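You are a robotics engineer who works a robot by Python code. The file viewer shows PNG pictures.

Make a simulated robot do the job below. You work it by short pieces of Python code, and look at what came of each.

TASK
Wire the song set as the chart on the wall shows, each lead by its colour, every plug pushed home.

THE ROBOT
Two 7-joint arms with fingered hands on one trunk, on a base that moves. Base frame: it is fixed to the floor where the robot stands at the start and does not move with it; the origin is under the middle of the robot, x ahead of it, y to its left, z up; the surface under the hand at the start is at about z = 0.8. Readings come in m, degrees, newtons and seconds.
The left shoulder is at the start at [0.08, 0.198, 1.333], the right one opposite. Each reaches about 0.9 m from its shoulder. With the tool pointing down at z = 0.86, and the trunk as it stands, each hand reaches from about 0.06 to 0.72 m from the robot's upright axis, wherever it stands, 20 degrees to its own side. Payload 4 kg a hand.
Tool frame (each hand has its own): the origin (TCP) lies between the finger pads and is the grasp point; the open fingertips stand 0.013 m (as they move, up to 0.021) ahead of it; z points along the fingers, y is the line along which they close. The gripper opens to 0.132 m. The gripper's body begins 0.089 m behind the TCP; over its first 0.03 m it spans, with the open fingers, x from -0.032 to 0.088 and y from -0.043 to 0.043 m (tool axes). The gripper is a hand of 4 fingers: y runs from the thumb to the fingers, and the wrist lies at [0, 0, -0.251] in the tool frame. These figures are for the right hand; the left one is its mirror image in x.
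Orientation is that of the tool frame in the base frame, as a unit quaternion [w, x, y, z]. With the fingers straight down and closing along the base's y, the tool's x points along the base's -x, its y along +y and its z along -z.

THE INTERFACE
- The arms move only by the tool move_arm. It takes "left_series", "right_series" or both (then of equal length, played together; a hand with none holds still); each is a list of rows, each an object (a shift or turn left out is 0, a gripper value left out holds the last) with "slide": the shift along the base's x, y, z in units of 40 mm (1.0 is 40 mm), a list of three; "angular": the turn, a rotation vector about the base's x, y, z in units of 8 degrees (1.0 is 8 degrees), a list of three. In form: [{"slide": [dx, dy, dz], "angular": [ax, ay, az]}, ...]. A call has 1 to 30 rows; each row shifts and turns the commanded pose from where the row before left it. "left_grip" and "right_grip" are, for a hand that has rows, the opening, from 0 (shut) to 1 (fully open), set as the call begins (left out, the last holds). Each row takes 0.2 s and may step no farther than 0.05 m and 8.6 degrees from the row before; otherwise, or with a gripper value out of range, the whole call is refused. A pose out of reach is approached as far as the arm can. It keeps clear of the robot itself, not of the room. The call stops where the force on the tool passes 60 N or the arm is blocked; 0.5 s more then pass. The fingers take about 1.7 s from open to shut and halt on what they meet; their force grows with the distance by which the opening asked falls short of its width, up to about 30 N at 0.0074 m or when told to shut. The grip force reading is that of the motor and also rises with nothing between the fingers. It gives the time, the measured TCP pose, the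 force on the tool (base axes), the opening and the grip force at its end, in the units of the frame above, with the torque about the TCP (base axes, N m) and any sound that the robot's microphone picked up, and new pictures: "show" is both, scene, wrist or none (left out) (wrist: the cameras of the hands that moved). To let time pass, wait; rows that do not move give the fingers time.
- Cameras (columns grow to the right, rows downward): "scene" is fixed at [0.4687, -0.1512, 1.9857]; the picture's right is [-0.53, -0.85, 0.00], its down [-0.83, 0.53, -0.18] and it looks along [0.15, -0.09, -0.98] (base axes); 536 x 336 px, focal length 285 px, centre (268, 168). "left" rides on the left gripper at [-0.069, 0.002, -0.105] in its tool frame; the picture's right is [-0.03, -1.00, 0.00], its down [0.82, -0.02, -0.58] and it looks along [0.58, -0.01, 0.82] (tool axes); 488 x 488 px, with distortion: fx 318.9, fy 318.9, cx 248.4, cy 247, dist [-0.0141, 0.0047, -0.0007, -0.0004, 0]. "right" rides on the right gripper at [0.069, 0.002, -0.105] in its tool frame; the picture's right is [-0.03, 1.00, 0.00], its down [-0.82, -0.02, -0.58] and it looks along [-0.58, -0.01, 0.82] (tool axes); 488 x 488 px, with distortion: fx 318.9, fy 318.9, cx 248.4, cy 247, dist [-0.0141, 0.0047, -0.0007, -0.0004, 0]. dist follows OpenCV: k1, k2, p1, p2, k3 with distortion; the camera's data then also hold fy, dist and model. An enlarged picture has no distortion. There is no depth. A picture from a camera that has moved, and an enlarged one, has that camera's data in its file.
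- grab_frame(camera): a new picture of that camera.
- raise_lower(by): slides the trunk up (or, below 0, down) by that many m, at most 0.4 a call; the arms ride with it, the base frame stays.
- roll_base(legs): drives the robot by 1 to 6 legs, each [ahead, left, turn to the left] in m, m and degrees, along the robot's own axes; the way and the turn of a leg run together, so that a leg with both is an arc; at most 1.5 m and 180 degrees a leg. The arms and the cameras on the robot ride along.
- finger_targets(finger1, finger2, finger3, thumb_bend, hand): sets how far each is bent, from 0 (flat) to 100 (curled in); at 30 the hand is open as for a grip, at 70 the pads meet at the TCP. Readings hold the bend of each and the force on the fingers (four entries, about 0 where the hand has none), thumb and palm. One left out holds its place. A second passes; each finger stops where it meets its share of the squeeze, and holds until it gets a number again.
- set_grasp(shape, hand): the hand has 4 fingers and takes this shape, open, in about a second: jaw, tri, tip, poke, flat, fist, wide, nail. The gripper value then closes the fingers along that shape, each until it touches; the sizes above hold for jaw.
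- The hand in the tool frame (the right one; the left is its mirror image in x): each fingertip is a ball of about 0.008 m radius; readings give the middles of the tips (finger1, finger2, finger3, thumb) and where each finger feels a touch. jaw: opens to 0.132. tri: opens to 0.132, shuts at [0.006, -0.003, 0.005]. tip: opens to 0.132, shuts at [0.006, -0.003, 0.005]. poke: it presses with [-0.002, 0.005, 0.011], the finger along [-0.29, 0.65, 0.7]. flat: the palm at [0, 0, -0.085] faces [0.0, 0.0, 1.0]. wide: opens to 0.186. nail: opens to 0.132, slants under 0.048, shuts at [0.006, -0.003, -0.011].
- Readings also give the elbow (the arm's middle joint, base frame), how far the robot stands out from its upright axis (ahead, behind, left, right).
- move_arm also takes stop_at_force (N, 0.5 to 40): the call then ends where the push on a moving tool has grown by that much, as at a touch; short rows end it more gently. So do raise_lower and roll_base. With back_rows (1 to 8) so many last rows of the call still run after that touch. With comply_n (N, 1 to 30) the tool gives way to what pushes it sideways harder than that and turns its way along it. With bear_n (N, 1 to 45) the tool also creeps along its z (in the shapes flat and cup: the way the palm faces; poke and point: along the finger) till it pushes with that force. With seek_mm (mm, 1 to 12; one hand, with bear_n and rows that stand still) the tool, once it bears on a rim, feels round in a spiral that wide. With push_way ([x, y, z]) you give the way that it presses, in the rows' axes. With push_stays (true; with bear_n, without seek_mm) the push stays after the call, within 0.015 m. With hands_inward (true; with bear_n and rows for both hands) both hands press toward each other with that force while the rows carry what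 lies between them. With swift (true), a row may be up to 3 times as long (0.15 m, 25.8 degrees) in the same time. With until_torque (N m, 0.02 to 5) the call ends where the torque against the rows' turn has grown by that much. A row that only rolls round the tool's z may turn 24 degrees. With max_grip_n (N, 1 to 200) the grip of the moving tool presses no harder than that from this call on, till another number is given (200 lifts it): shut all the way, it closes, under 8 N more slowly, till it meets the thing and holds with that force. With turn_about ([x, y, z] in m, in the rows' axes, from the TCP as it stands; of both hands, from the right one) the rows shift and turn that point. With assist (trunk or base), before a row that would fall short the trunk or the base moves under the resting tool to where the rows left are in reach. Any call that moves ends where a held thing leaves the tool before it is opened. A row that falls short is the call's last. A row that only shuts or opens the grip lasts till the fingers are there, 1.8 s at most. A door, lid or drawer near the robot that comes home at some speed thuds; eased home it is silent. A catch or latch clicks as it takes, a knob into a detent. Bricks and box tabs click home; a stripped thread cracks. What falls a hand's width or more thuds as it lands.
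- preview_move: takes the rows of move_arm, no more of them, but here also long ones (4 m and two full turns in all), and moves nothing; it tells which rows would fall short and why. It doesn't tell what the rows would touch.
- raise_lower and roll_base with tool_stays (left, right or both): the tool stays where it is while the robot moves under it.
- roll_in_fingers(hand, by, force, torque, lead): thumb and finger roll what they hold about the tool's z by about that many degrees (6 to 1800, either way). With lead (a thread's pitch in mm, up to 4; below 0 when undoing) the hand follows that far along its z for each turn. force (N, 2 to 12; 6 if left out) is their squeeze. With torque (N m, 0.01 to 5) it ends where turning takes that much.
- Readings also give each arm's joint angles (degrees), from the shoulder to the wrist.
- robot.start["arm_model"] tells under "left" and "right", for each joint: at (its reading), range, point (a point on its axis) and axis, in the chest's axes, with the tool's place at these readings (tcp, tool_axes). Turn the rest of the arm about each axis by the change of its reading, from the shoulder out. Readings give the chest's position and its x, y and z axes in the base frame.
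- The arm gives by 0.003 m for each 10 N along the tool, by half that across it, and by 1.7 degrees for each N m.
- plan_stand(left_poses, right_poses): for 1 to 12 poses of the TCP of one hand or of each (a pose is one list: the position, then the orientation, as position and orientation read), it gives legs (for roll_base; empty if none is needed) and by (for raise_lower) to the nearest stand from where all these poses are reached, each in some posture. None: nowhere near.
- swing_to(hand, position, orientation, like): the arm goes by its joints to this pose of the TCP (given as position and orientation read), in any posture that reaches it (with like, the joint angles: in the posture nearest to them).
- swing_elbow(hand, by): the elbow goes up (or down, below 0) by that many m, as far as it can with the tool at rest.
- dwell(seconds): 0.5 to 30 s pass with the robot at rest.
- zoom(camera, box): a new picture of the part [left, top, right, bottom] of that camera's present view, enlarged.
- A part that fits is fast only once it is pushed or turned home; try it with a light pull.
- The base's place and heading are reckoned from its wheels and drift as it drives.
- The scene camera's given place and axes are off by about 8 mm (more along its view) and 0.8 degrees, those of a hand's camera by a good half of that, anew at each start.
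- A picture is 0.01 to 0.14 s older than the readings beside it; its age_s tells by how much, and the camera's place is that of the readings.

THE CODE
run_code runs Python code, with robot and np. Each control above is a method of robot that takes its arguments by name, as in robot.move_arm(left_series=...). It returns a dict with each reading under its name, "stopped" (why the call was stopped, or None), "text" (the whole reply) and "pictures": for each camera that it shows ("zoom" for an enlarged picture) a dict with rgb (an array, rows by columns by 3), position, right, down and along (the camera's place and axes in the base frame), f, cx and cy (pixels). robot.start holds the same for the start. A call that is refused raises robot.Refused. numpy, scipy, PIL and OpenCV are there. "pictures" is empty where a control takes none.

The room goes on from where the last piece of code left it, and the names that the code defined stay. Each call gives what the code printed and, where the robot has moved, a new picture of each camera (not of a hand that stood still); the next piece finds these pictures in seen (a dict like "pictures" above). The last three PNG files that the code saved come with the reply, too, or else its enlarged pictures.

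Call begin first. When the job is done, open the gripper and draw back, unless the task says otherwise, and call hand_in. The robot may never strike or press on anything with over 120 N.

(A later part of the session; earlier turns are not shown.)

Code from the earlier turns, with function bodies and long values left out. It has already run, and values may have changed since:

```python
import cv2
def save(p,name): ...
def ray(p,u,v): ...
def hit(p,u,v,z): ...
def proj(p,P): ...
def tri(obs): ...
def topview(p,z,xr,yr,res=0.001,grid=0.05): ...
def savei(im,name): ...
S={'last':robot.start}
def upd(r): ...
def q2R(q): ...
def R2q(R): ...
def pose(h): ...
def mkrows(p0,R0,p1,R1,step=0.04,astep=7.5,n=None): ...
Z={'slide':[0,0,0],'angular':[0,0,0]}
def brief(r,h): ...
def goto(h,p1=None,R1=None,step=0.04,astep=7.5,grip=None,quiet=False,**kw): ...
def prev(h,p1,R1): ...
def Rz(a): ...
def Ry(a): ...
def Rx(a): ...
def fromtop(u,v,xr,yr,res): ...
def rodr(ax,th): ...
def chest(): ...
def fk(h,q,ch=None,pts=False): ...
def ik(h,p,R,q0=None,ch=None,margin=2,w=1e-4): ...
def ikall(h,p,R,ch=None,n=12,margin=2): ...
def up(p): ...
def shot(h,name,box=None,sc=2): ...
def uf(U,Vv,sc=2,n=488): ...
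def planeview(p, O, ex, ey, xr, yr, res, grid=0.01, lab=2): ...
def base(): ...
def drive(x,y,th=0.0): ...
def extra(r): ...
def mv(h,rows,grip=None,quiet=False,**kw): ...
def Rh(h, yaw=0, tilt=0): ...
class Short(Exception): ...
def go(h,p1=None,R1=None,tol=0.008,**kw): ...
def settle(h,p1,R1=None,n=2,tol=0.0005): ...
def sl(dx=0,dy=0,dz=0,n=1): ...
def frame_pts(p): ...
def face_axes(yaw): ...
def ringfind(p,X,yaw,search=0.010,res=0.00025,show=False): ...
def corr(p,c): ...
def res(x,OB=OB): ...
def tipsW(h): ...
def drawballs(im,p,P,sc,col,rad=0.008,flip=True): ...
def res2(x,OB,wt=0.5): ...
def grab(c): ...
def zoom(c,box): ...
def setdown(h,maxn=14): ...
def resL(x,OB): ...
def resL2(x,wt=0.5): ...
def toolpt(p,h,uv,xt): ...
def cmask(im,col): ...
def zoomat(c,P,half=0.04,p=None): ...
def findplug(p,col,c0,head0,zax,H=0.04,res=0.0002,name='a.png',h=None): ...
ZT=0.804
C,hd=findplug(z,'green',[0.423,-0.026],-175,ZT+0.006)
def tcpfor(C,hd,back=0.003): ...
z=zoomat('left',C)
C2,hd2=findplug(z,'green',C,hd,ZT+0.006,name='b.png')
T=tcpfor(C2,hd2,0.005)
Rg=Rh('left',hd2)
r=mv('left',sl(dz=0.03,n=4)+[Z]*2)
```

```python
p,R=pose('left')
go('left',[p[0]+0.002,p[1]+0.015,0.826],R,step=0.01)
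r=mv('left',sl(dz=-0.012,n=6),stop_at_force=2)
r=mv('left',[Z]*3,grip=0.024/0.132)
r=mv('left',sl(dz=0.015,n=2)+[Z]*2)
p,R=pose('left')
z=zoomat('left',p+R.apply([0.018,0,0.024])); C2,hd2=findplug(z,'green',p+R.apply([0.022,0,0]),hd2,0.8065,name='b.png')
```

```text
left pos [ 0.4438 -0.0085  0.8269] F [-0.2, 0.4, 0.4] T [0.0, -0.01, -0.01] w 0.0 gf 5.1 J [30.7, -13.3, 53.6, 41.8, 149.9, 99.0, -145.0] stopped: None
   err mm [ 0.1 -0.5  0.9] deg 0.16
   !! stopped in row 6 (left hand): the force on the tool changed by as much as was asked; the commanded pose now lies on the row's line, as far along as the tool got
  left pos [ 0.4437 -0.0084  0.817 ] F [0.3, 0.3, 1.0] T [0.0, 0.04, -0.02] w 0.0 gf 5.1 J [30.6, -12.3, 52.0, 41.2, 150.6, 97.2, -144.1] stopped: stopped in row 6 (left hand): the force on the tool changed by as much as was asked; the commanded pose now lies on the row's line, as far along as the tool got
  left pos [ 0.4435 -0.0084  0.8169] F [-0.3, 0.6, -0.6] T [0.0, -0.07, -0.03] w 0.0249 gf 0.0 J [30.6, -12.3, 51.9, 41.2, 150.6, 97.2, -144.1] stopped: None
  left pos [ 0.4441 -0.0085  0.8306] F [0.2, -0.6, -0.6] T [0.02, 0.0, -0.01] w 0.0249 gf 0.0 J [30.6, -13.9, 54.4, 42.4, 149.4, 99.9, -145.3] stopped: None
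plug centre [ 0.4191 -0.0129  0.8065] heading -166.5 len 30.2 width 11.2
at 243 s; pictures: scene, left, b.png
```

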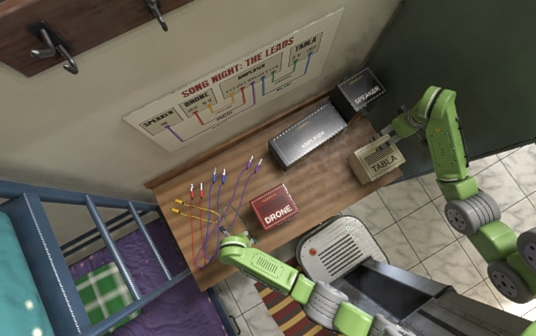

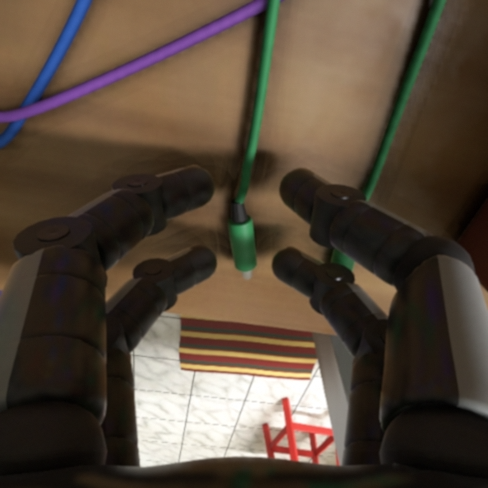

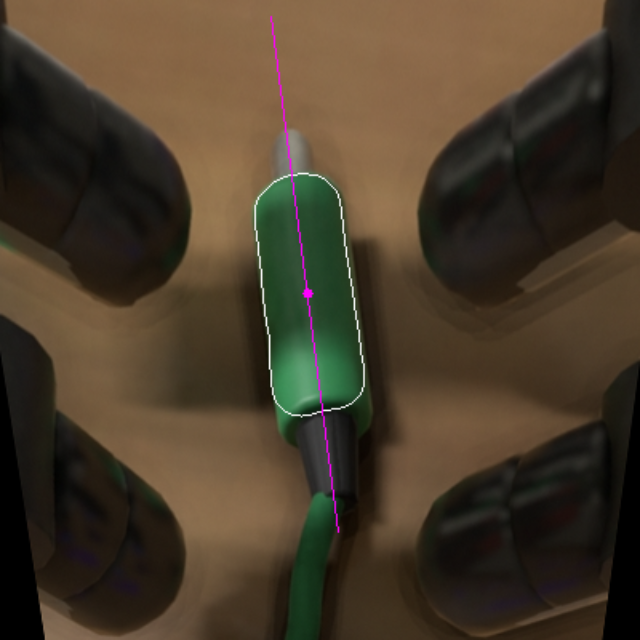

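```python
T=tcpfor(C2,hd2,0.006); Rg=Rh('left',hd2)
settle('left',np.array([T[0],T[1],0.822]),Rg,n=3)
r=mv('left',sl(dz=-0.010,n=5),stop_at_force=3)
r=mv('left',[Z]*4,bear_n=6); print(r['left_mean force'],r['left_finger forces'],r['left_fingertips'])
r=mv('left',[Z]*8,grip=0,bear_n=6); print(r['left_mean force'],r['left_finger forces'],r['left_fingertips'])
pl=shot('left','a.png',[150,130,350,330])
```

```text
settled [ 0.4439 -0.0055  0.8224] err [1.5 1.8 0.4] 0.3
   !! stopped in row 5 (left hand): the force on the tool changed by as much as was asked; the commanded pose now lies on the row's line, as far along as the tool got
  left pos [ 0.4428 -0.0075  0.8141] F [0.0, -1.2, -0.2] T [0.01, -0.01, 0.0] w 0.0252 gf 0.0 J [30.9, -12.0, 50.8, 42.0, 150.5, 97.0, -136.9] stopped: stopped in row 5 (left hand): the force on the tool changed by as much as was asked; the commanded pose now lies on the row's line, as far along as the tool got
  left pos [ 0.4427 -0.0065  0.8148] F [-0.2, -0.2, 6.7] T [0.05, 0.06, 0.02] w 0.0239 gf 0.2 J [30.8, -11.5, 50.4, 41.7, 150.6, 96.8, -136.7] stopped: None
[-1.06, -0.05, 5.52] [2.5, 2.3, 2.6, 0.0, 0.1, 0.0] [[-0.018, 0.0195, 0.0052], [0.0183, 0.0198, 0.0043], [0.0169, -0.0199, 0.0047], [-0.0197, -0.02, 0.0053]]
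  left pos [ 0.4441 -0.0062  0.8144] F [-0.1, -0.3, 6.5] T [-0.01, 0.08, -0.03] w 0.0 gf 8.2 J [30.8, -11.5, 50.6, 41.7, 150.3, 97.2, -136.9] stopped: None
[-0.62, 0.7, 5.97] [0.0, 7.8, 7.4, 0.0, 0.1, 0.0] [[-0.0181, 0.0051, 0.005], [0.0179, 0.011, 0.0052], [0.0185, -0.0106, 0.005], [-0.0187, -0.007, 0.0059]]
at 251 s; pictures: scene, left, a.png
```

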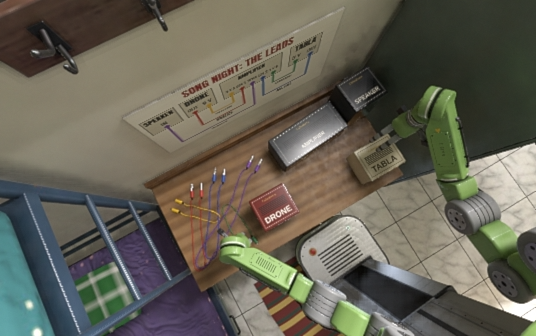

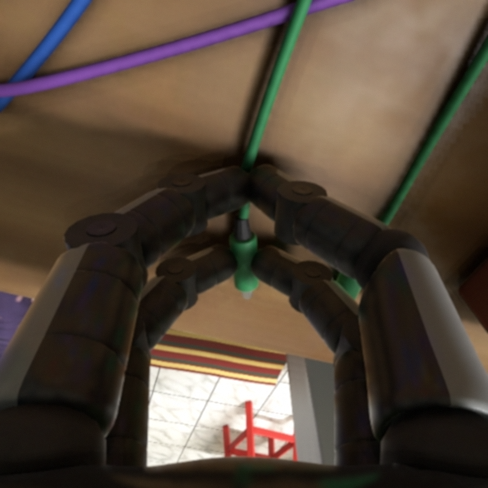

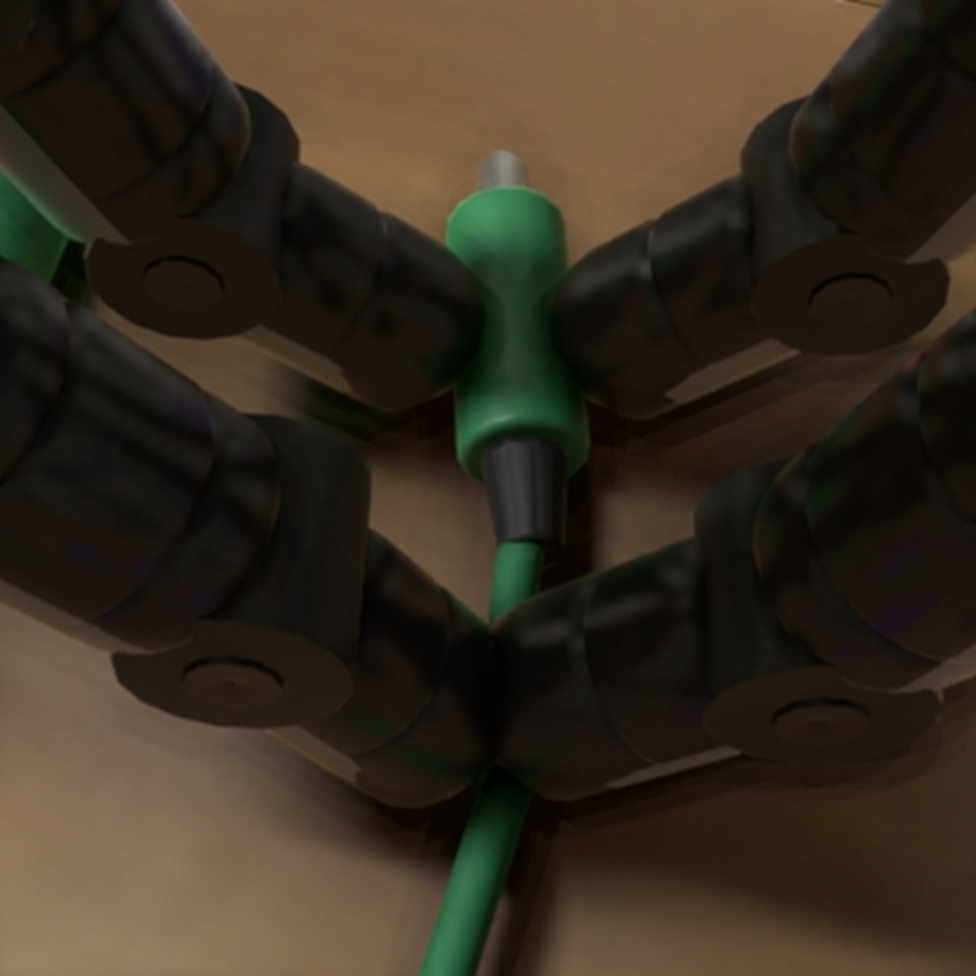

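```python
print(S['last']['left_bend'])
r=mv('left',sl(dz=0.012,n=3)+[Z]*2); print(r['left_mean force'],r['left_finger forces'],r['left_fingertips'])
pl=shot('left','a.png',[150,130,350,330])
r=upd(robot.finger_targets(finger2=76,finger3=76,hand='left')); extra(r); print(r['left_bend'],r['left_finger forces'],r['left_fingertips'],r['left_grasp_force'])
print([l for l in r['text'].split('\n') if l.startswith('left')])
pl=shot('left','b.png',[150,130,350,330])
```

```text
[71.0, 68.0, 69.0, 70.0]
  left pos [ 0.4439 -0.006   0.8251] F [-0.7, 0.1, 0.8] T [-0.01, -0.02, 0.03] w 0.0 gf 5.2 J [30.9, -13.0, 52.5, 42.8, 149.6, 99.1, -137.8] stopped: None
[-0.04, -0.05, -0.05] [0.0, 4.4, 4.4, 0.1, 0.0, 0.0] [[-0.0181, 0.0051, 0.005], [0.018, 0.0093, 0.0058], [0.018, -0.0105, 0.0059], [-0.0187, -0.007, 0.0059]]
[71.0, 71.0, 71.0, 70.0] [0.1, 0.1, 0.1, 0.0, 0.0, 0.0] [[-0.0181, 0.0051, 0.005], [0.0187, 0.0058, 0.0032], [0.0187, -0.0059, 0.003], [-0.0187, -0.007, 0.0059]] 0.1
['left_position: [0.4439, -0.006, 0.8253]', 'left_orientation: [-0.001, -0.118, 0.993, -0.001]', 'left_ft_force: [0.0, 0.3, 0.8]', 'left_mean force: [0.04, 0.36, 0.4]', 'left_ft_torque: [0.03, 0.04, 0.02]', 'left_width: 0.0', 'left_grasp_force: 0.1', 'left_shape: fingers', 'left_bend: [71.0, 71.0, 71.0, 70.0]', 'left_finger forces: [0.1, 0.1, 0.1, 0.0, 0.0, 0.0]', 'left_fingertips: [[-0.0181, 0.0051, 0.005], [0.0187, 0.0058, 0.0032], [0.0187, -0.0059, 0.003], [-0.0187, -0.007, 0.0059]]', 'left_joint angles: [30.9, -12.9, 52.5, 42.7, 149.5, 99.1, -137.8]', 'left_elbow: [0.1869, -0.1604, 1.1555]']
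at 253 s; pictures: scene, left, a.png, b.png
```

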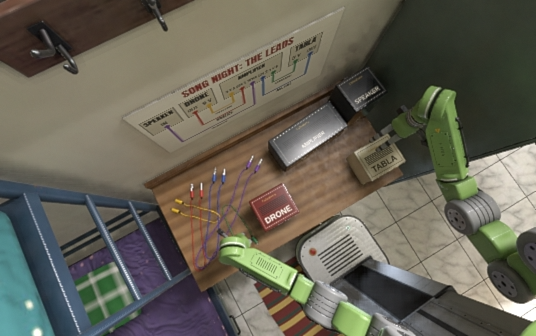

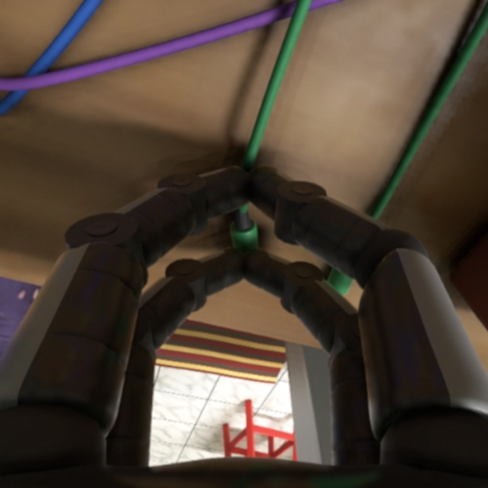

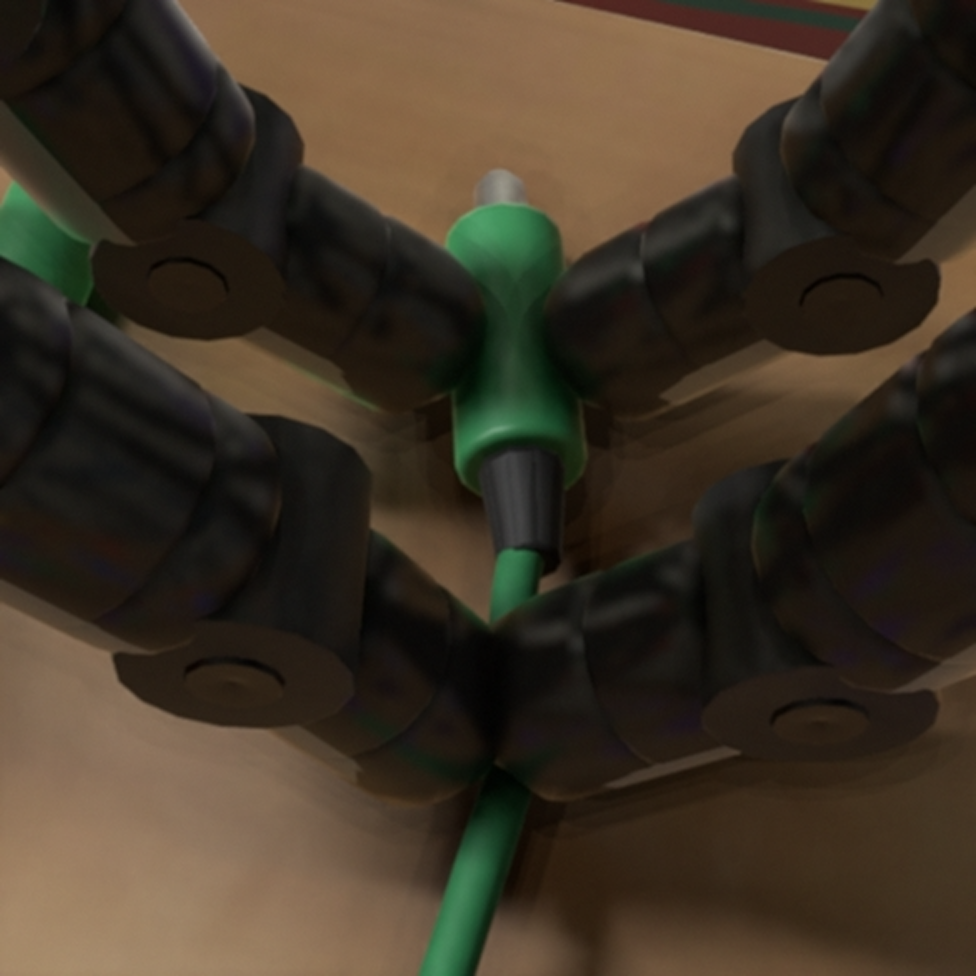

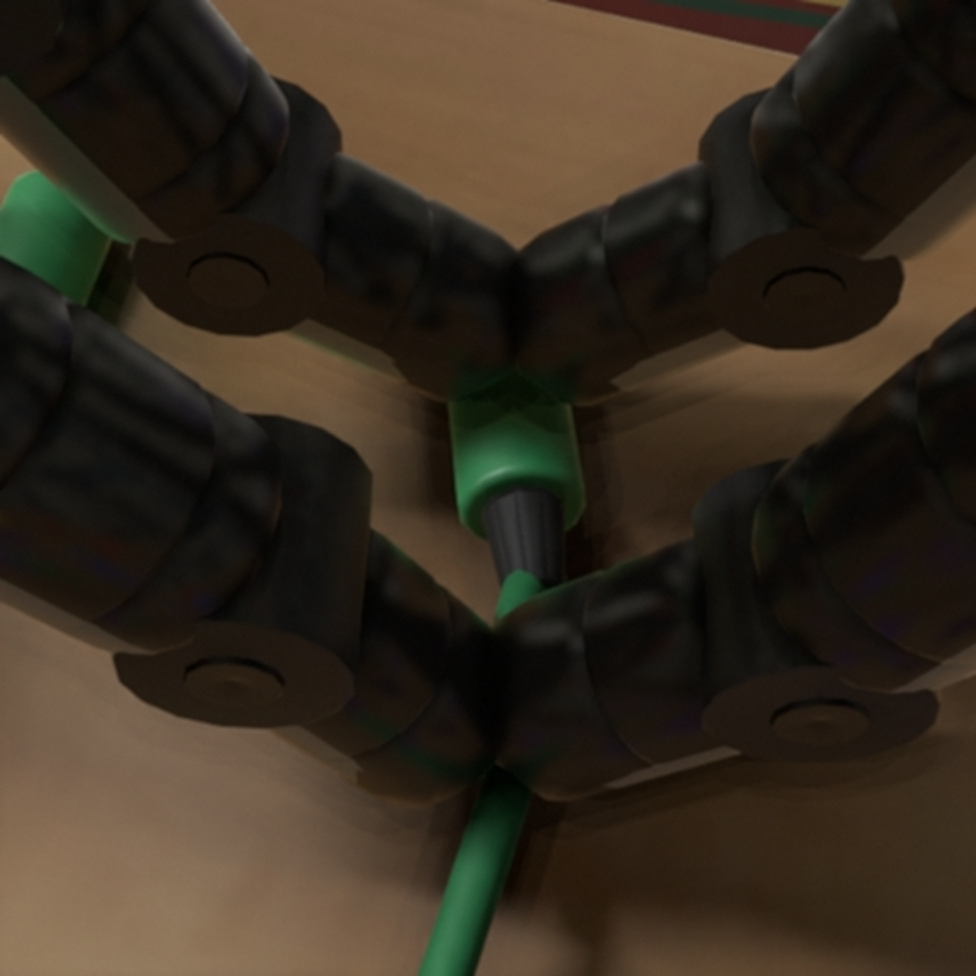

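```python
p,R=pose('left')
go('left',p+[0,0,0.04],R,step=0.02)
r=upd(robot.set_grasp(shape='nail',hand='left'))
r=mv('left',[Z]*8,grip=0.022/0.132); print(r['left_fingertips'],r['left_bend'])
pl=shot('left','a.png')
z=zoomat('left',C2); 
try: C2,hd2=findplug(z,'green',C2,hd2,0.8065,name='b.png')
except Exception as e: print(e)
```

```text
left pos [ 0.4429 -0.0059  0.8656] F [-0.2, 0.8, -0.3] T [0.01, -0.01, 0.0] w 0.0 gf 0.1 J [30.9, -16.9, 59.4, 45.6, 146.0, 106.9, -141.4] stopped: None
   err mm [-1.   0.1  0.3] deg 0.16
  left pos [ 0.4431 -0.0058  0.8655] F [1.0, 0.8, 0.2] T [0.04, -0.02, -0.02] w 0.0218 gf 0.1 J [30.8, -16.8, 59.3, 45.5, 146.0, 106.9, -141.4] stopped: None
[[-0.0172, 0.0193, -0.011], [0.0191, 0.0188, -0.0105], [0.0177, -0.0182, -0.0109], [-0.0182, -0.0195, -0.0108]] [69.0, 69.0, 69.0, 53.0]
plug centre [ 4.258e-01 -6.000e-04  8.065e-01] heading -165.1 len 29.9 width 11.1
at 259 s; pictures: scene, left, a.png, b.png
```

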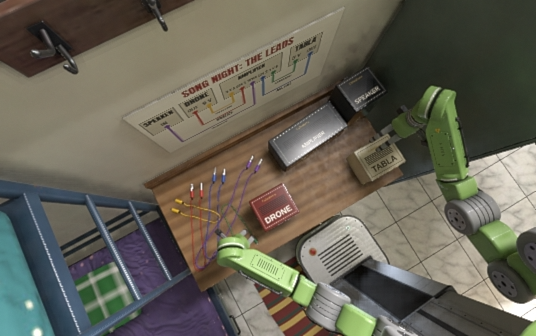

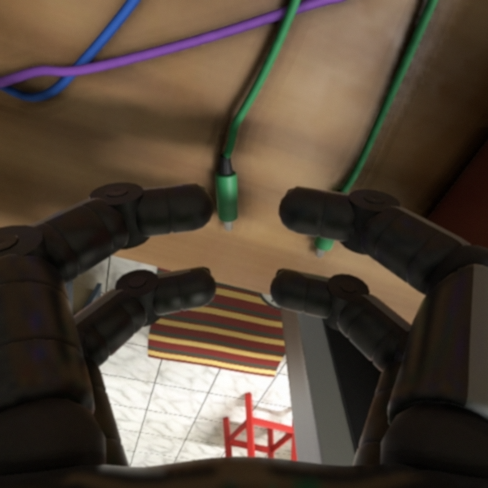

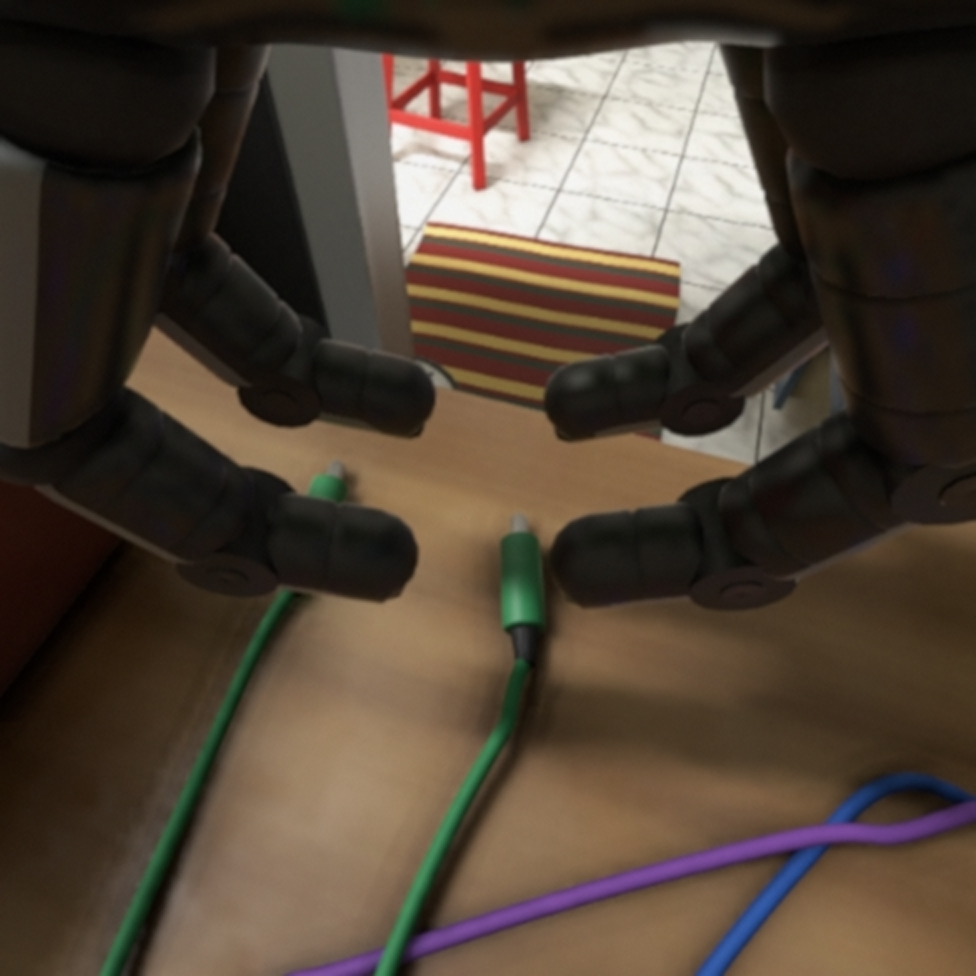

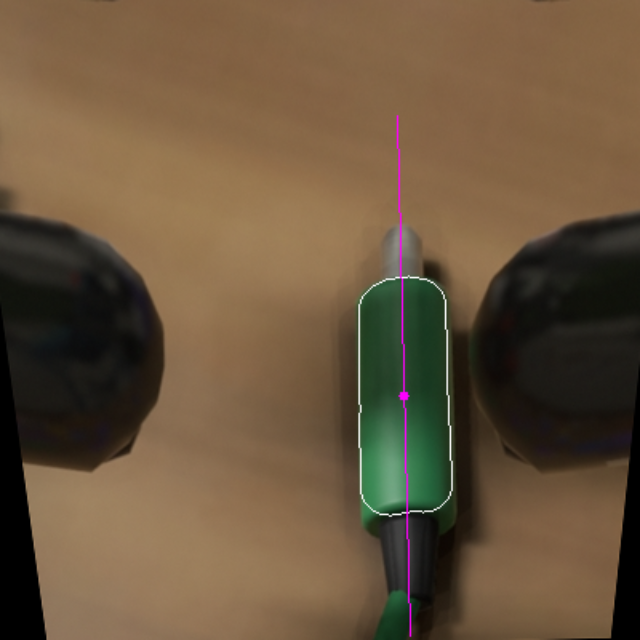

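```python
T=tcpfor(C2,hd2,0.006); Rg=Rh('left',hd2)
go('left',[T[0],T[1],0.825],Rg,step=0.02)
settle('left',np.array([T[0],T[1],0.807]),Rg,n=3)
pl=shot('left','a.png',[150,130,350,330])
r=mv('left',sl(dz=-0.012,n=6),stop_at_force=3)
r=mv('left',[Z]*4,bear_n=3); print(r['left_mean force'],r['left_finger forces'],r['left_fingertips'])
r=mv('left',[Z]*10,grip=0,bear_n=3,max_grip_n=5); print(r['left_mean force'],r['left_finger forces'],r['left_fingertips'])
pl=shot('left','b.png',[150,130,350,330])
```

```text
left pos [0.4487 0.0052 0.8244] F [-0.5, 0.3, 0.5] T [0.03, -0.01, 0.01] w 0.0218 gf 0.0 J [32.0, -10.0, 50.6, 41.5, 150.1, 98.4, -137.6] stopped: None
   err mm [-0.3 -0.4 -0.6] deg 0.38
  settled [0.45   0.0051 0.8062] err [ 1.  -0.5 -0.8] 0.43
   !! stopped in row 6 (left hand): the force on the tool changed by as much as was asked; the commanded pose now lies on the row's line, as far along as the tool got
  left pos [0.4492 0.0063 0.7973] F [-1.2, 1.0, 1.7] T [-0.04, 0.02, -0.02] w 0.0224 gf 0.0 J [31.9, -6.6, 45.3, 39.3, 152.2, 92.7, -135.2] stopped: stopped in row 6 (left hand): the force on the tool changed by as much as was asked; the commanded pose now lies on the row's line, as far along as the tool got
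  left pos [0.4491 0.0061 0.7971] F [0.2, 0.5, 2.8] T [-0.07, 0.0, 0.01] w 0.0232 gf 0.0 J [31.9, -6.6, 45.3, 39.3, 152.3, 92.6, -135.2] stopped: None
[-0.13, 0.26, 2.6] [0.0, 0.1, 2.0, 0.0, 0.1, 0.0] [[-0.0172, 0.0193, -0.011], [0.0191, 0.0188, -0.0105], [0.0182, -0.0187, -0.011], [-0.0182, -0.0195, -0.0108]]
  left pos [0.4495 0.0063 0.797 ] F [0.7, 0.0, 2.1] T [0.01, 0.0, 0.04] w 0.0046 gf 4.9 J [31.9, -6.6, 45.2, 39.3, 152.3, 92.5, -135.1] stopped: None
[0.01, -0.16, 2.81] [1.1, 3.2, 3.4, 0.0, 0.6, 0.1] [[-0.0178, 0.0076, -0.0111], [0.0176, 0.0119, -0.0122], [0.0179, -0.0102, -0.0113], [-0.0184, -0.0082, -0.0115]]
at 267 s; pictures: scene, left, a.png, b.png
```

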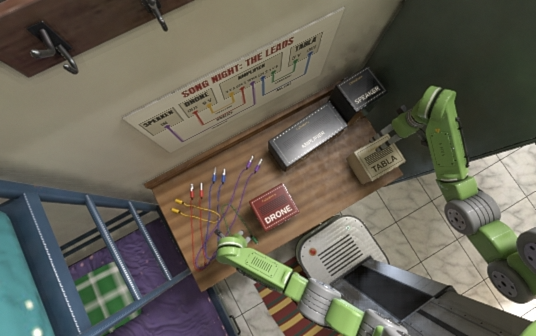

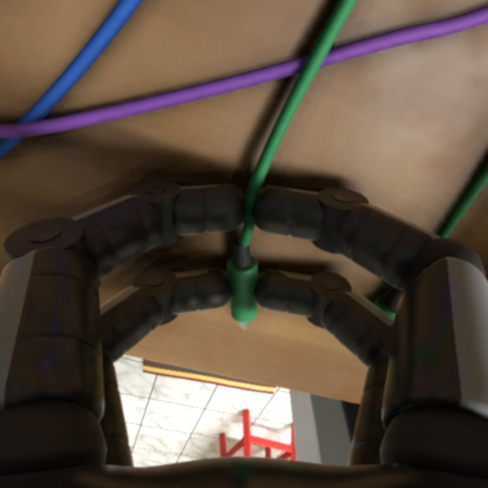

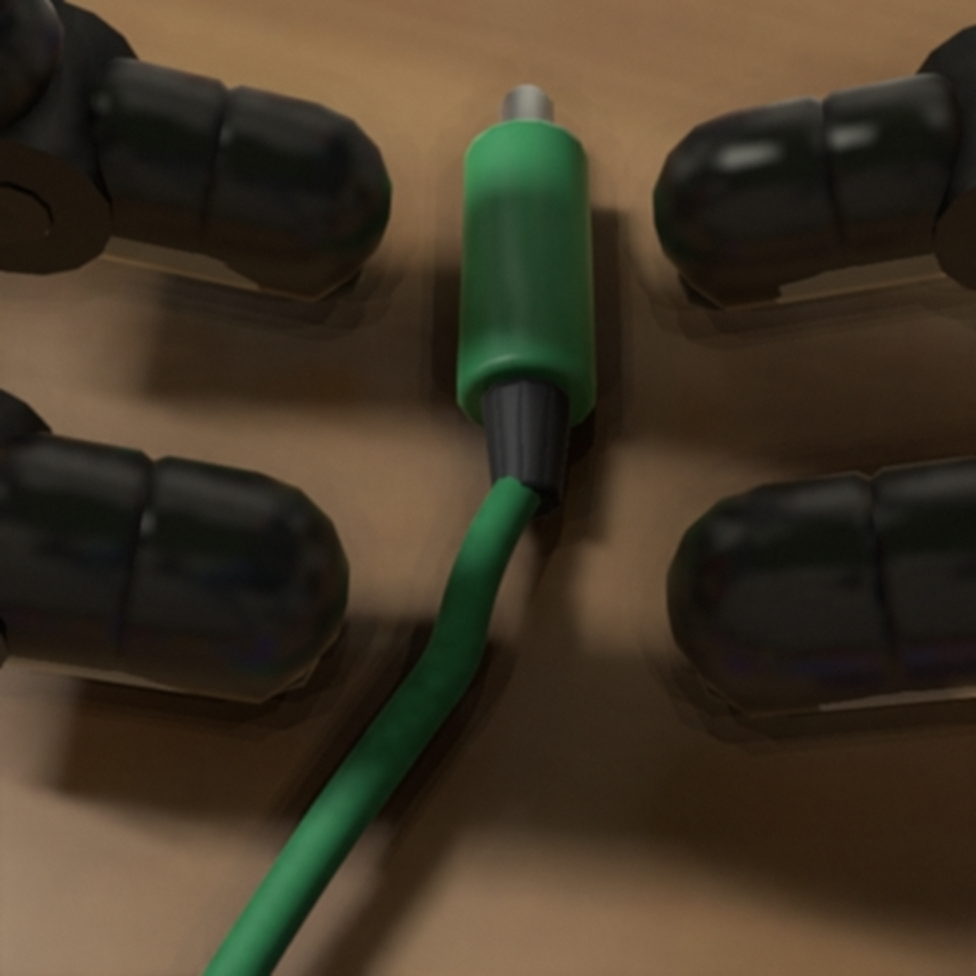

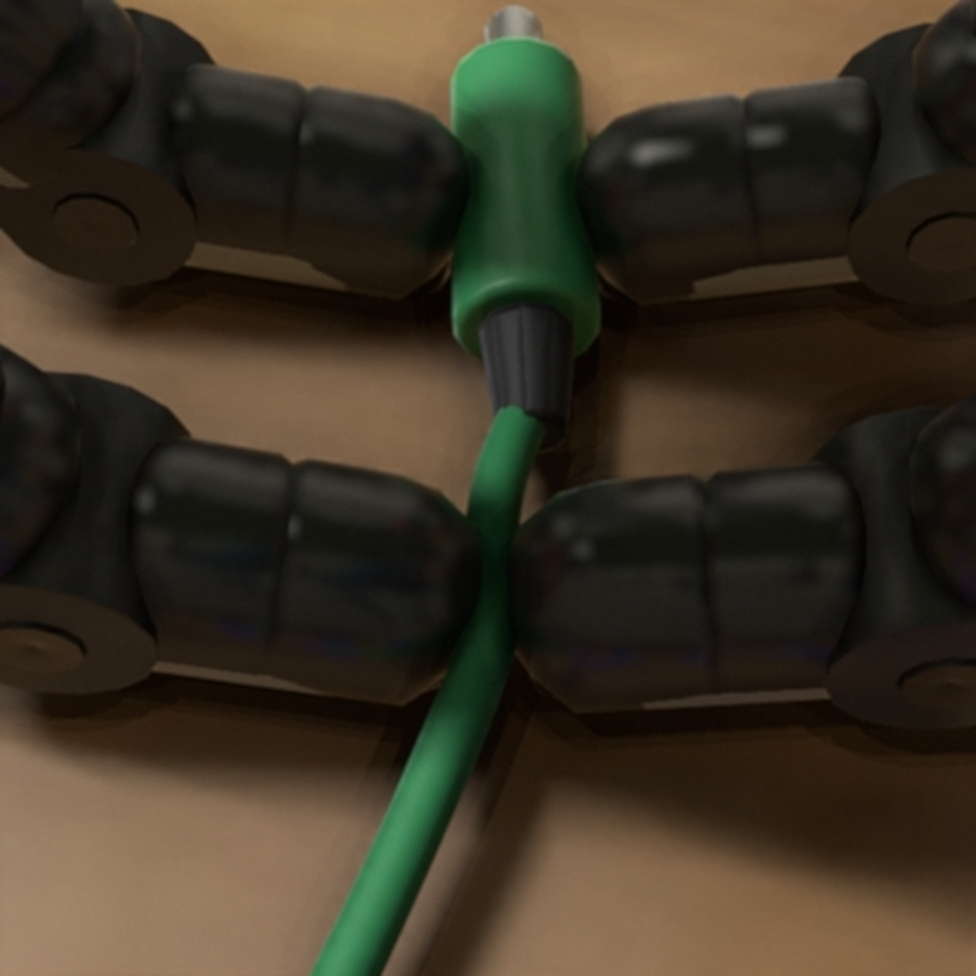

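```python
def fin(r,h='left'): print('   mean',r.get(h+'_mean force'),'ff',r[h+'_finger forces'],'tips',r[h+'_fingertips'])
r=mv('left',[Z]*6,grip=0,bear_n=3,max_grip_n=12); fin(r)
r=mv('left',[Z]*6,grip=0,bear_n=3,max_grip_n=200); fin(r)
pl=shot('left','a.png',[150,150,350,350])
r=mv('left',sl(dz=0.016,n=2)+[Z]*3); fin(r)
pl=shot('left','b.png',[150,150,350,350])
```

```text
left pos [0.4494 0.0064 0.7956] F [-1.4, 0.3, 1.5] T [0.0, -0.05, 0.01] w 0.0044 gf 11.7 J [31.8, -6.6, 45.1, 39.3, 152.3, 92.5, -135.0] stopped: None
   mean [-0.18, -0.06, 2.51] ff [0.1, 9.4, 8.5, 0.0, 1.3, 0.1] tips [[-0.0173, 0.0069, -0.0117], [0.0176, 0.0119, -0.0122], [0.0179, -0.0102, -0.0113], [-0.0176, -0.0076, -0.0118]]
  left pos [0.4498 0.0064 0.7951] F [0.7, -0.3, 1.8] T [-0.01, 0.05, -0.01] w 0.0026 gf 29.7 J [31.8, -6.3, 44.9, 39.1, 152.3, 92.3, -135.0] stopped: None
   mean [0.14, -0.63, 2.22] ff [0.0, 25.9, 26.5, 0.0, 0.0, 0.1] tips [[-0.018, 0.0041, -0.0128], [0.0174, 0.0109, -0.0132], [0.0178, -0.0104, -0.013], [-0.0182, -0.0055, -0.0125]]
  left pos [0.4493 0.0079 0.8105] F [0.3, -0.5, -0.5] T [-0.02, -0.02, 0.03] w 0.0024 gf 30.2 J [31.8, -8.3, 47.8, 40.6, 151.1, 95.4, -136.3] stopped: None
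   mean [0.19, -0.44, -0.23] ff [0.0, 26.7, 27.6, 0.0, 0.0, 0.1] tips [[-0.018, 0.0041, -0.0128], [0.0174, 0.0109, -0.0132], [0.0178, -0.0104, -0.013], [-0.0182, -0.0055, -0.0125]]
at 272 s; pictures: scene, left, a.png, b.png
```

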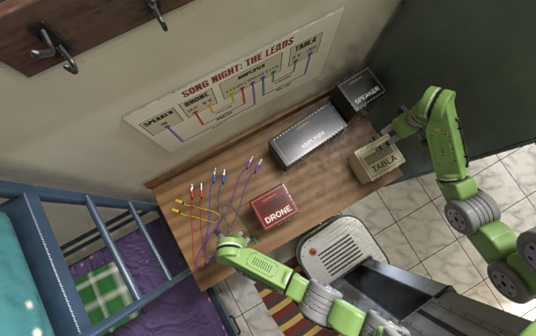

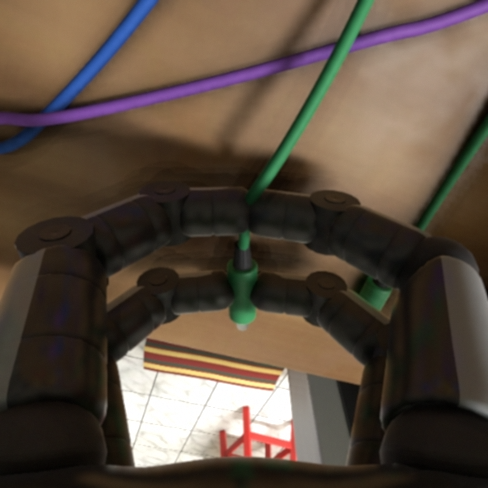

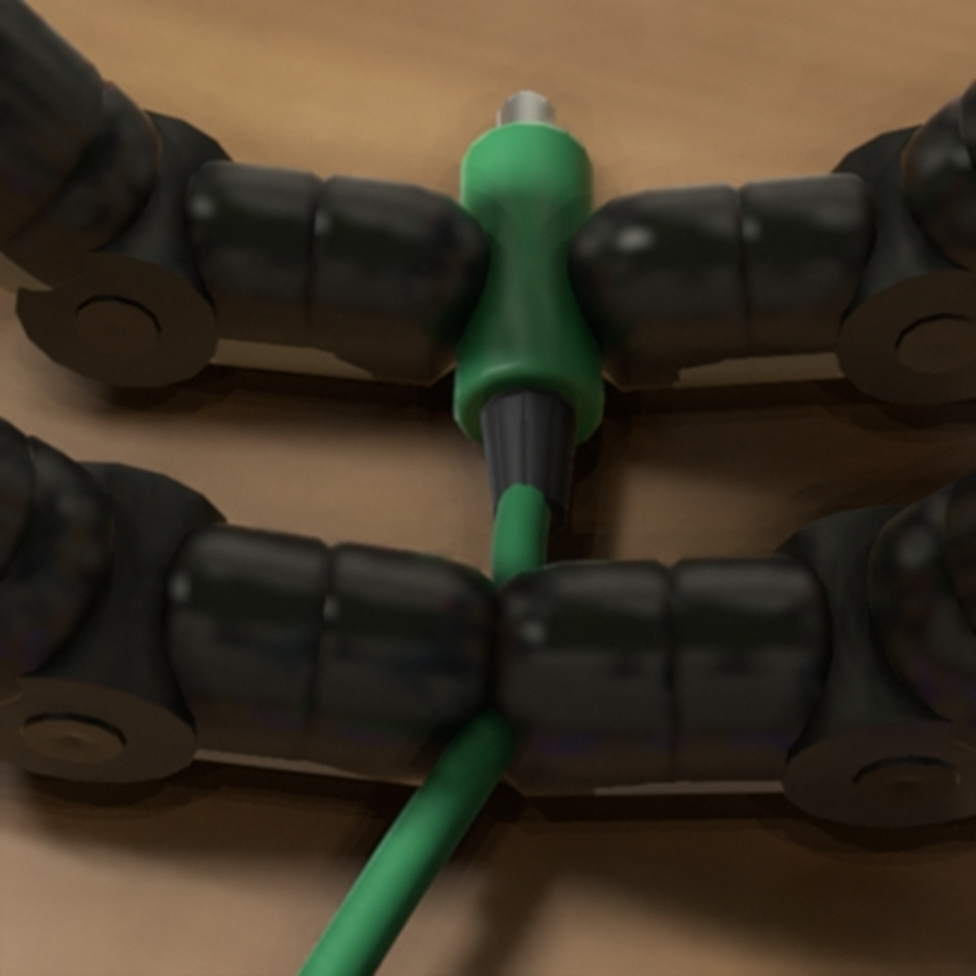

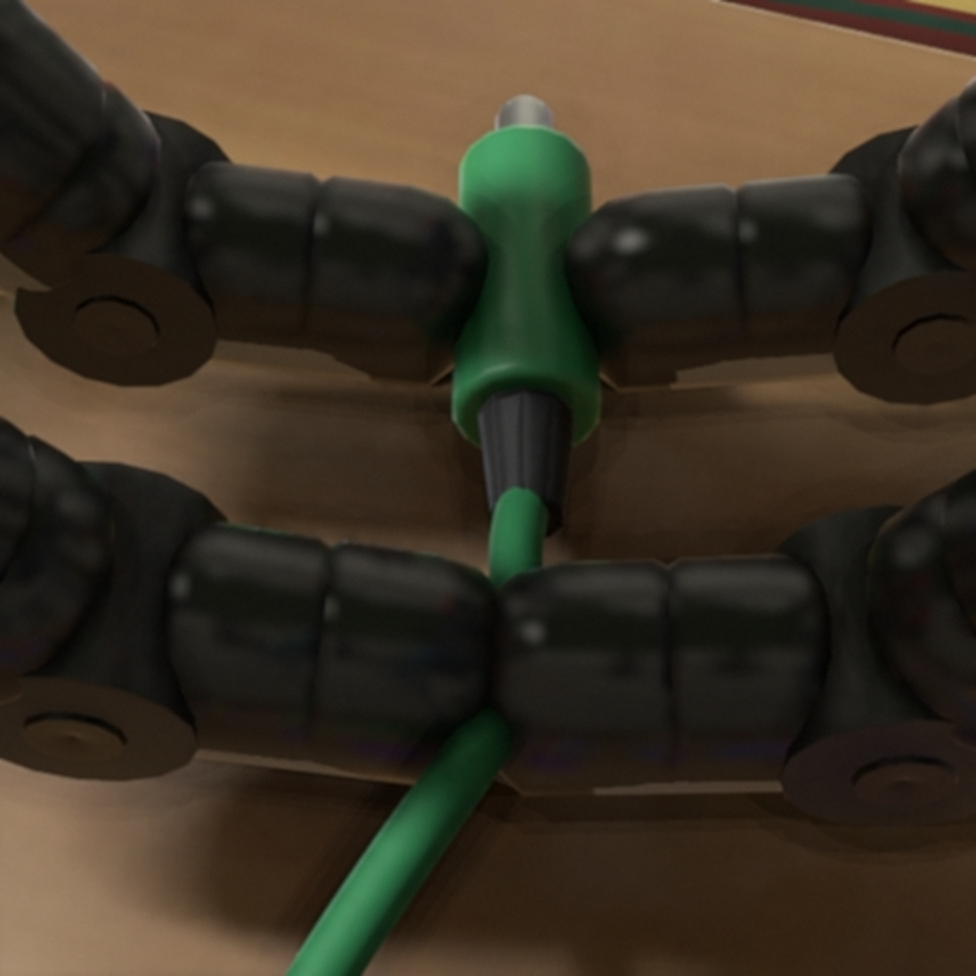

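```python
go('left',[0.45,0.0,0.88],Rh('left',-150),step=0.015,tol=0.02)
go('left',[0.45,-0.03,1.0],Rh('left',-90),step=0.015,tol=0.02)
fin(S['last'])
def scn(name='s.png',box=[140,110,410,290]):
    z=zoom('scene',box); savei(cv2.resize(z['rgb'],None,fx=2,fy=2,interpolation=cv2.INTER_CUBIC),name); return z
scn()
for zz,tl in ((1.1,10),(1.2,30),(1.3,45),(1.4,60)):
    for yy,yw in ((-0.06,0),(-0.42,-20)):
        q,e,a=ik('left',np.array([0.47,yy,zz]),Rh('left',yw,tl),q0=np.array([0,-20,70,60,120,140,10.])); print(zz,yy,np.round(q),round(e,4),round(a,1))
```

```text
left pos [ 0.4499 -0.0033  0.8799] F [0.2, 0.0, -1.1] T [0.0, 0.02, 0.0] w 0.0024 gf 29.4 J [31.0, -14.9, 58.5, 46.9, 144.5, 110.5, -127.1] stopped: None
   err mm [-0.1 -3.3 -0.1] deg 0.42
  left pos [ 0.4491 -0.0299  1.0001] F [-0.4, 0.6, -0.4] T [0.0, 0.01, 0.01] w 0.0025 gf 29.6 J [27.3, -22.5, 72.7, 58.3, 126.3, 139.1, -80.8] stopped: None
   err mm [-0.9  0.1  0.1] deg 0.38
   mean None ff [0.1, 26.8, 27.8, 0.1, 0.0, 0.0] tips [[-0.018, 0.0041, -0.0128], [0.0174, 0.0109, -0.0132], [0.0178, -0.0104, -0.013], [-0.0185, -0.0063, -0.0129]]
1.1 -0.06 [ 25. -29.  84.  67. 122. 151.   5.] 0.0 0.0
1.1 -0.42 [-31. -19.  76.  68. 113. 154.  35.] 0.0 0.0
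1.2 -0.06 [ 32. -33.  83.  91. 134. 151.   6.] 0.0 0.0
1.2 -0.42 [-34. -25.  77.  90. 111. 149.  38.] 0.0 0.0
1.3 -0.06 [ 38. -27.  84. 100. 143. 155.   8.] 0.0 0.0
1.3 -0.42 [-37. -24.  82.  99. 107. 148.  37.] 0.0 0.0
1.4 -0.06 [ 45. -13.  81. 104. 160. 152.  21.] 0.0 0.0
1.4 -0.42 [-41. -16.  84. 102. 105. 143.  37.] 0.0 0.0
at 276 s; pictures: scene, left, s.png
```

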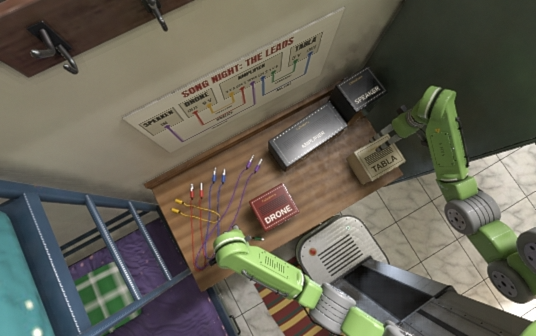

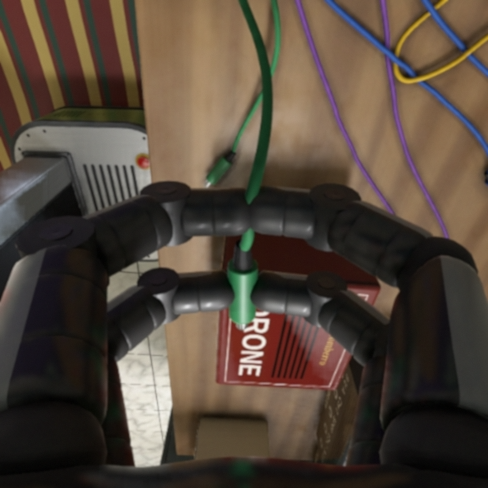

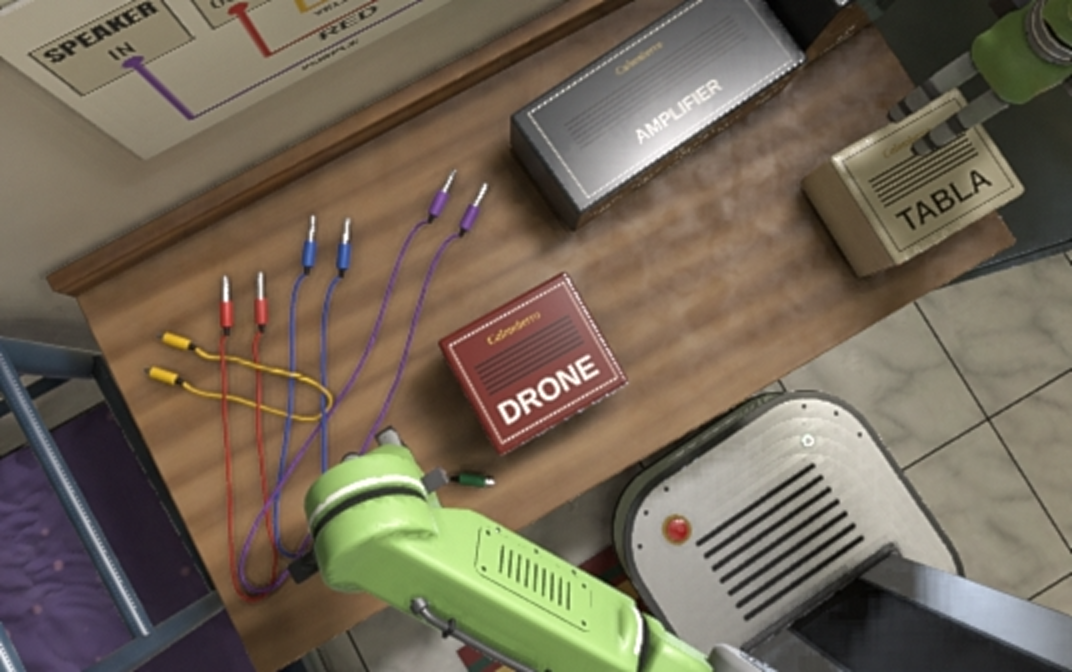

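```python
go('right',[0.46,-0.62,1.04],Rh('right',85,12),tol=0.02)
go('left',[0.47,-0.06,1.10],Rh('left',-30,10),step=0.02,tol=0.02)
go('left',[0.49,-0.07,1.22],Rh('left',0,30),step=0.02,tol=0.02)
fin(S['last'])
pr=shot('right','a.png')
```

```text
right pos [ 0.4623 -0.6208  1.0405] F [0.3, 0.3, 0.0] T [-0.05, -0.04, 0.02] w 0.1314 gf 0.1 J [11.2, -37.2, 91.8, 55.6, 135.9, 144.1, -58.6] stopped: None
   err mm [ 2.3 -0.8  0.5] deg 0.3
  left pos [ 0.4717 -0.0601  1.0999] F [0.3, 0.3, -0.6] T [0.03, 0.01, 0.02] w 0.0025 gf 30.0 J [27.6, -24.1, 82.7, 64.4, 118.4, 160.8, -34.0] stopped: None
   err mm [ 1.7 -0.1 -0.1] deg 0.34
  left pos [ 0.4896 -0.0709  1.2197] F [-0.6, -0.7, -1.1] T [0.01, 0.01, 0.02] w 0.0025 gf 30.0 J [28.5, -25.6, 80.9, 88.8, 127.2, 157.7, 3.3] stopped: None
   err mm [-0.4 -0.9 -0.3] deg 0.21
   mean None ff [0.0, 27.1, 28.3, 0.0, 0.0, 0.0] tips [[-0.018, 0.0041, -0.0128], [0.0174, 0.0109, -0.0132], [0.0178, -0.0104, -0.013], [-0.0185, -0.0063, -0.0129]]
at 287 s; pictures: scene, right, left, a.png
```

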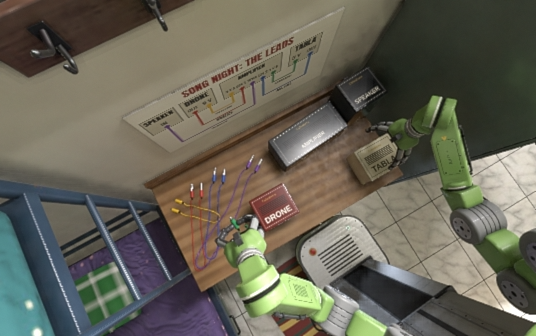

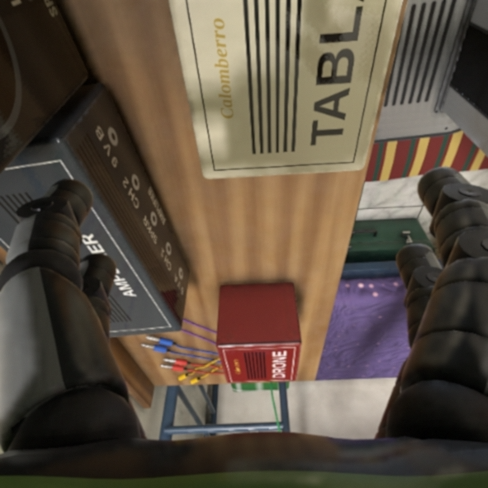

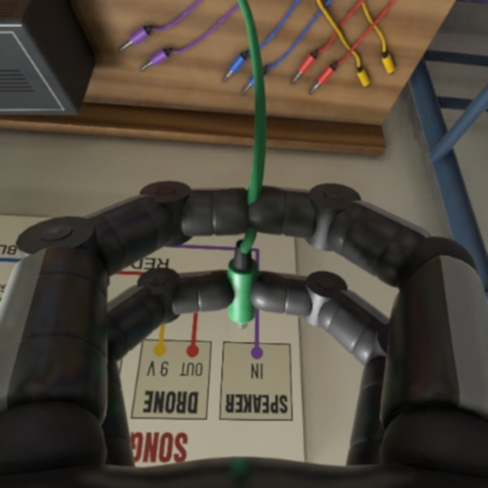

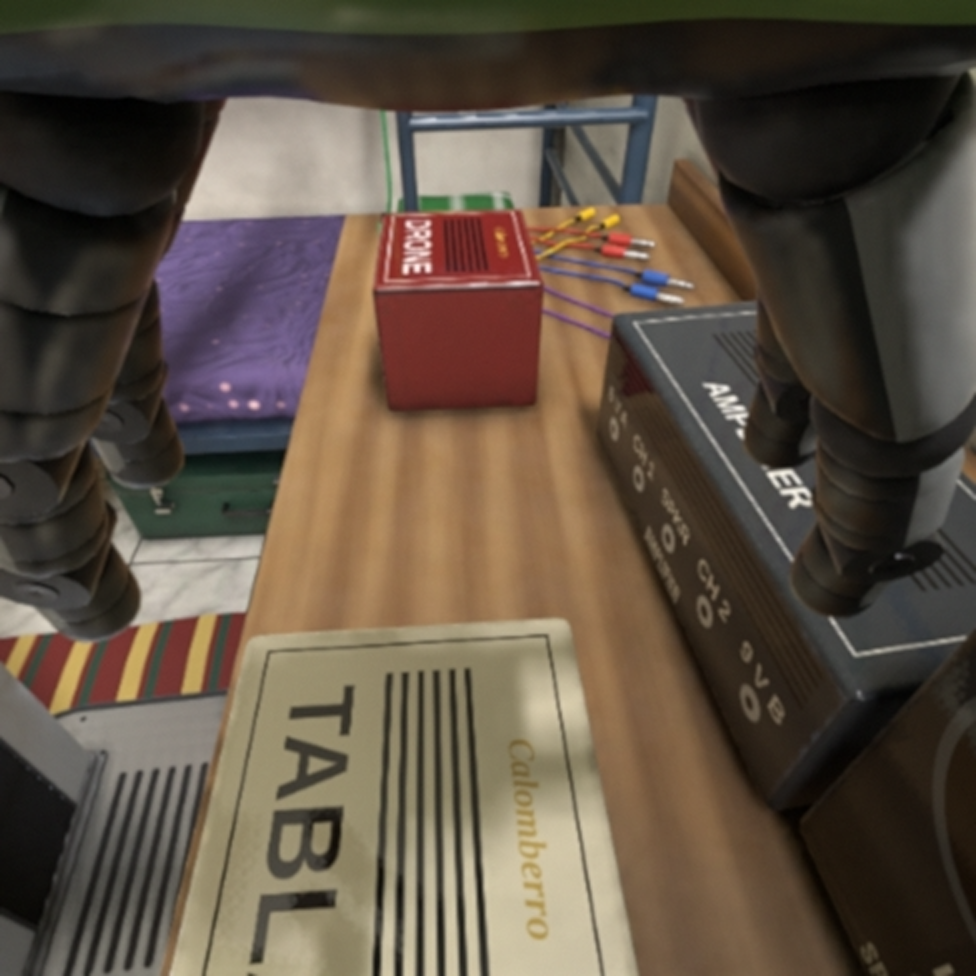

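```python
go('left',[0.52,-0.08,1.40],Rh('left',0,55),step=0.02,tol=0.02)
upd(robot.dwell(seconds=1.0))
pr=shot('right','a.png',[190,300,350,460])
```

```text
left pos [ 0.5192 -0.078   1.401 ] F [0.0, -0.2, -0.7] T [0.0, 0.03, -0.01] w 0.0025 gf 29.7 J [32.0, -5.0, 79.0, 96.1, 140.9, 157.4, 15.7] stopped: None
   err mm [-0.8  2.   1. ] deg 0.29
at 295 s; pictures: scene, left, a.png
```

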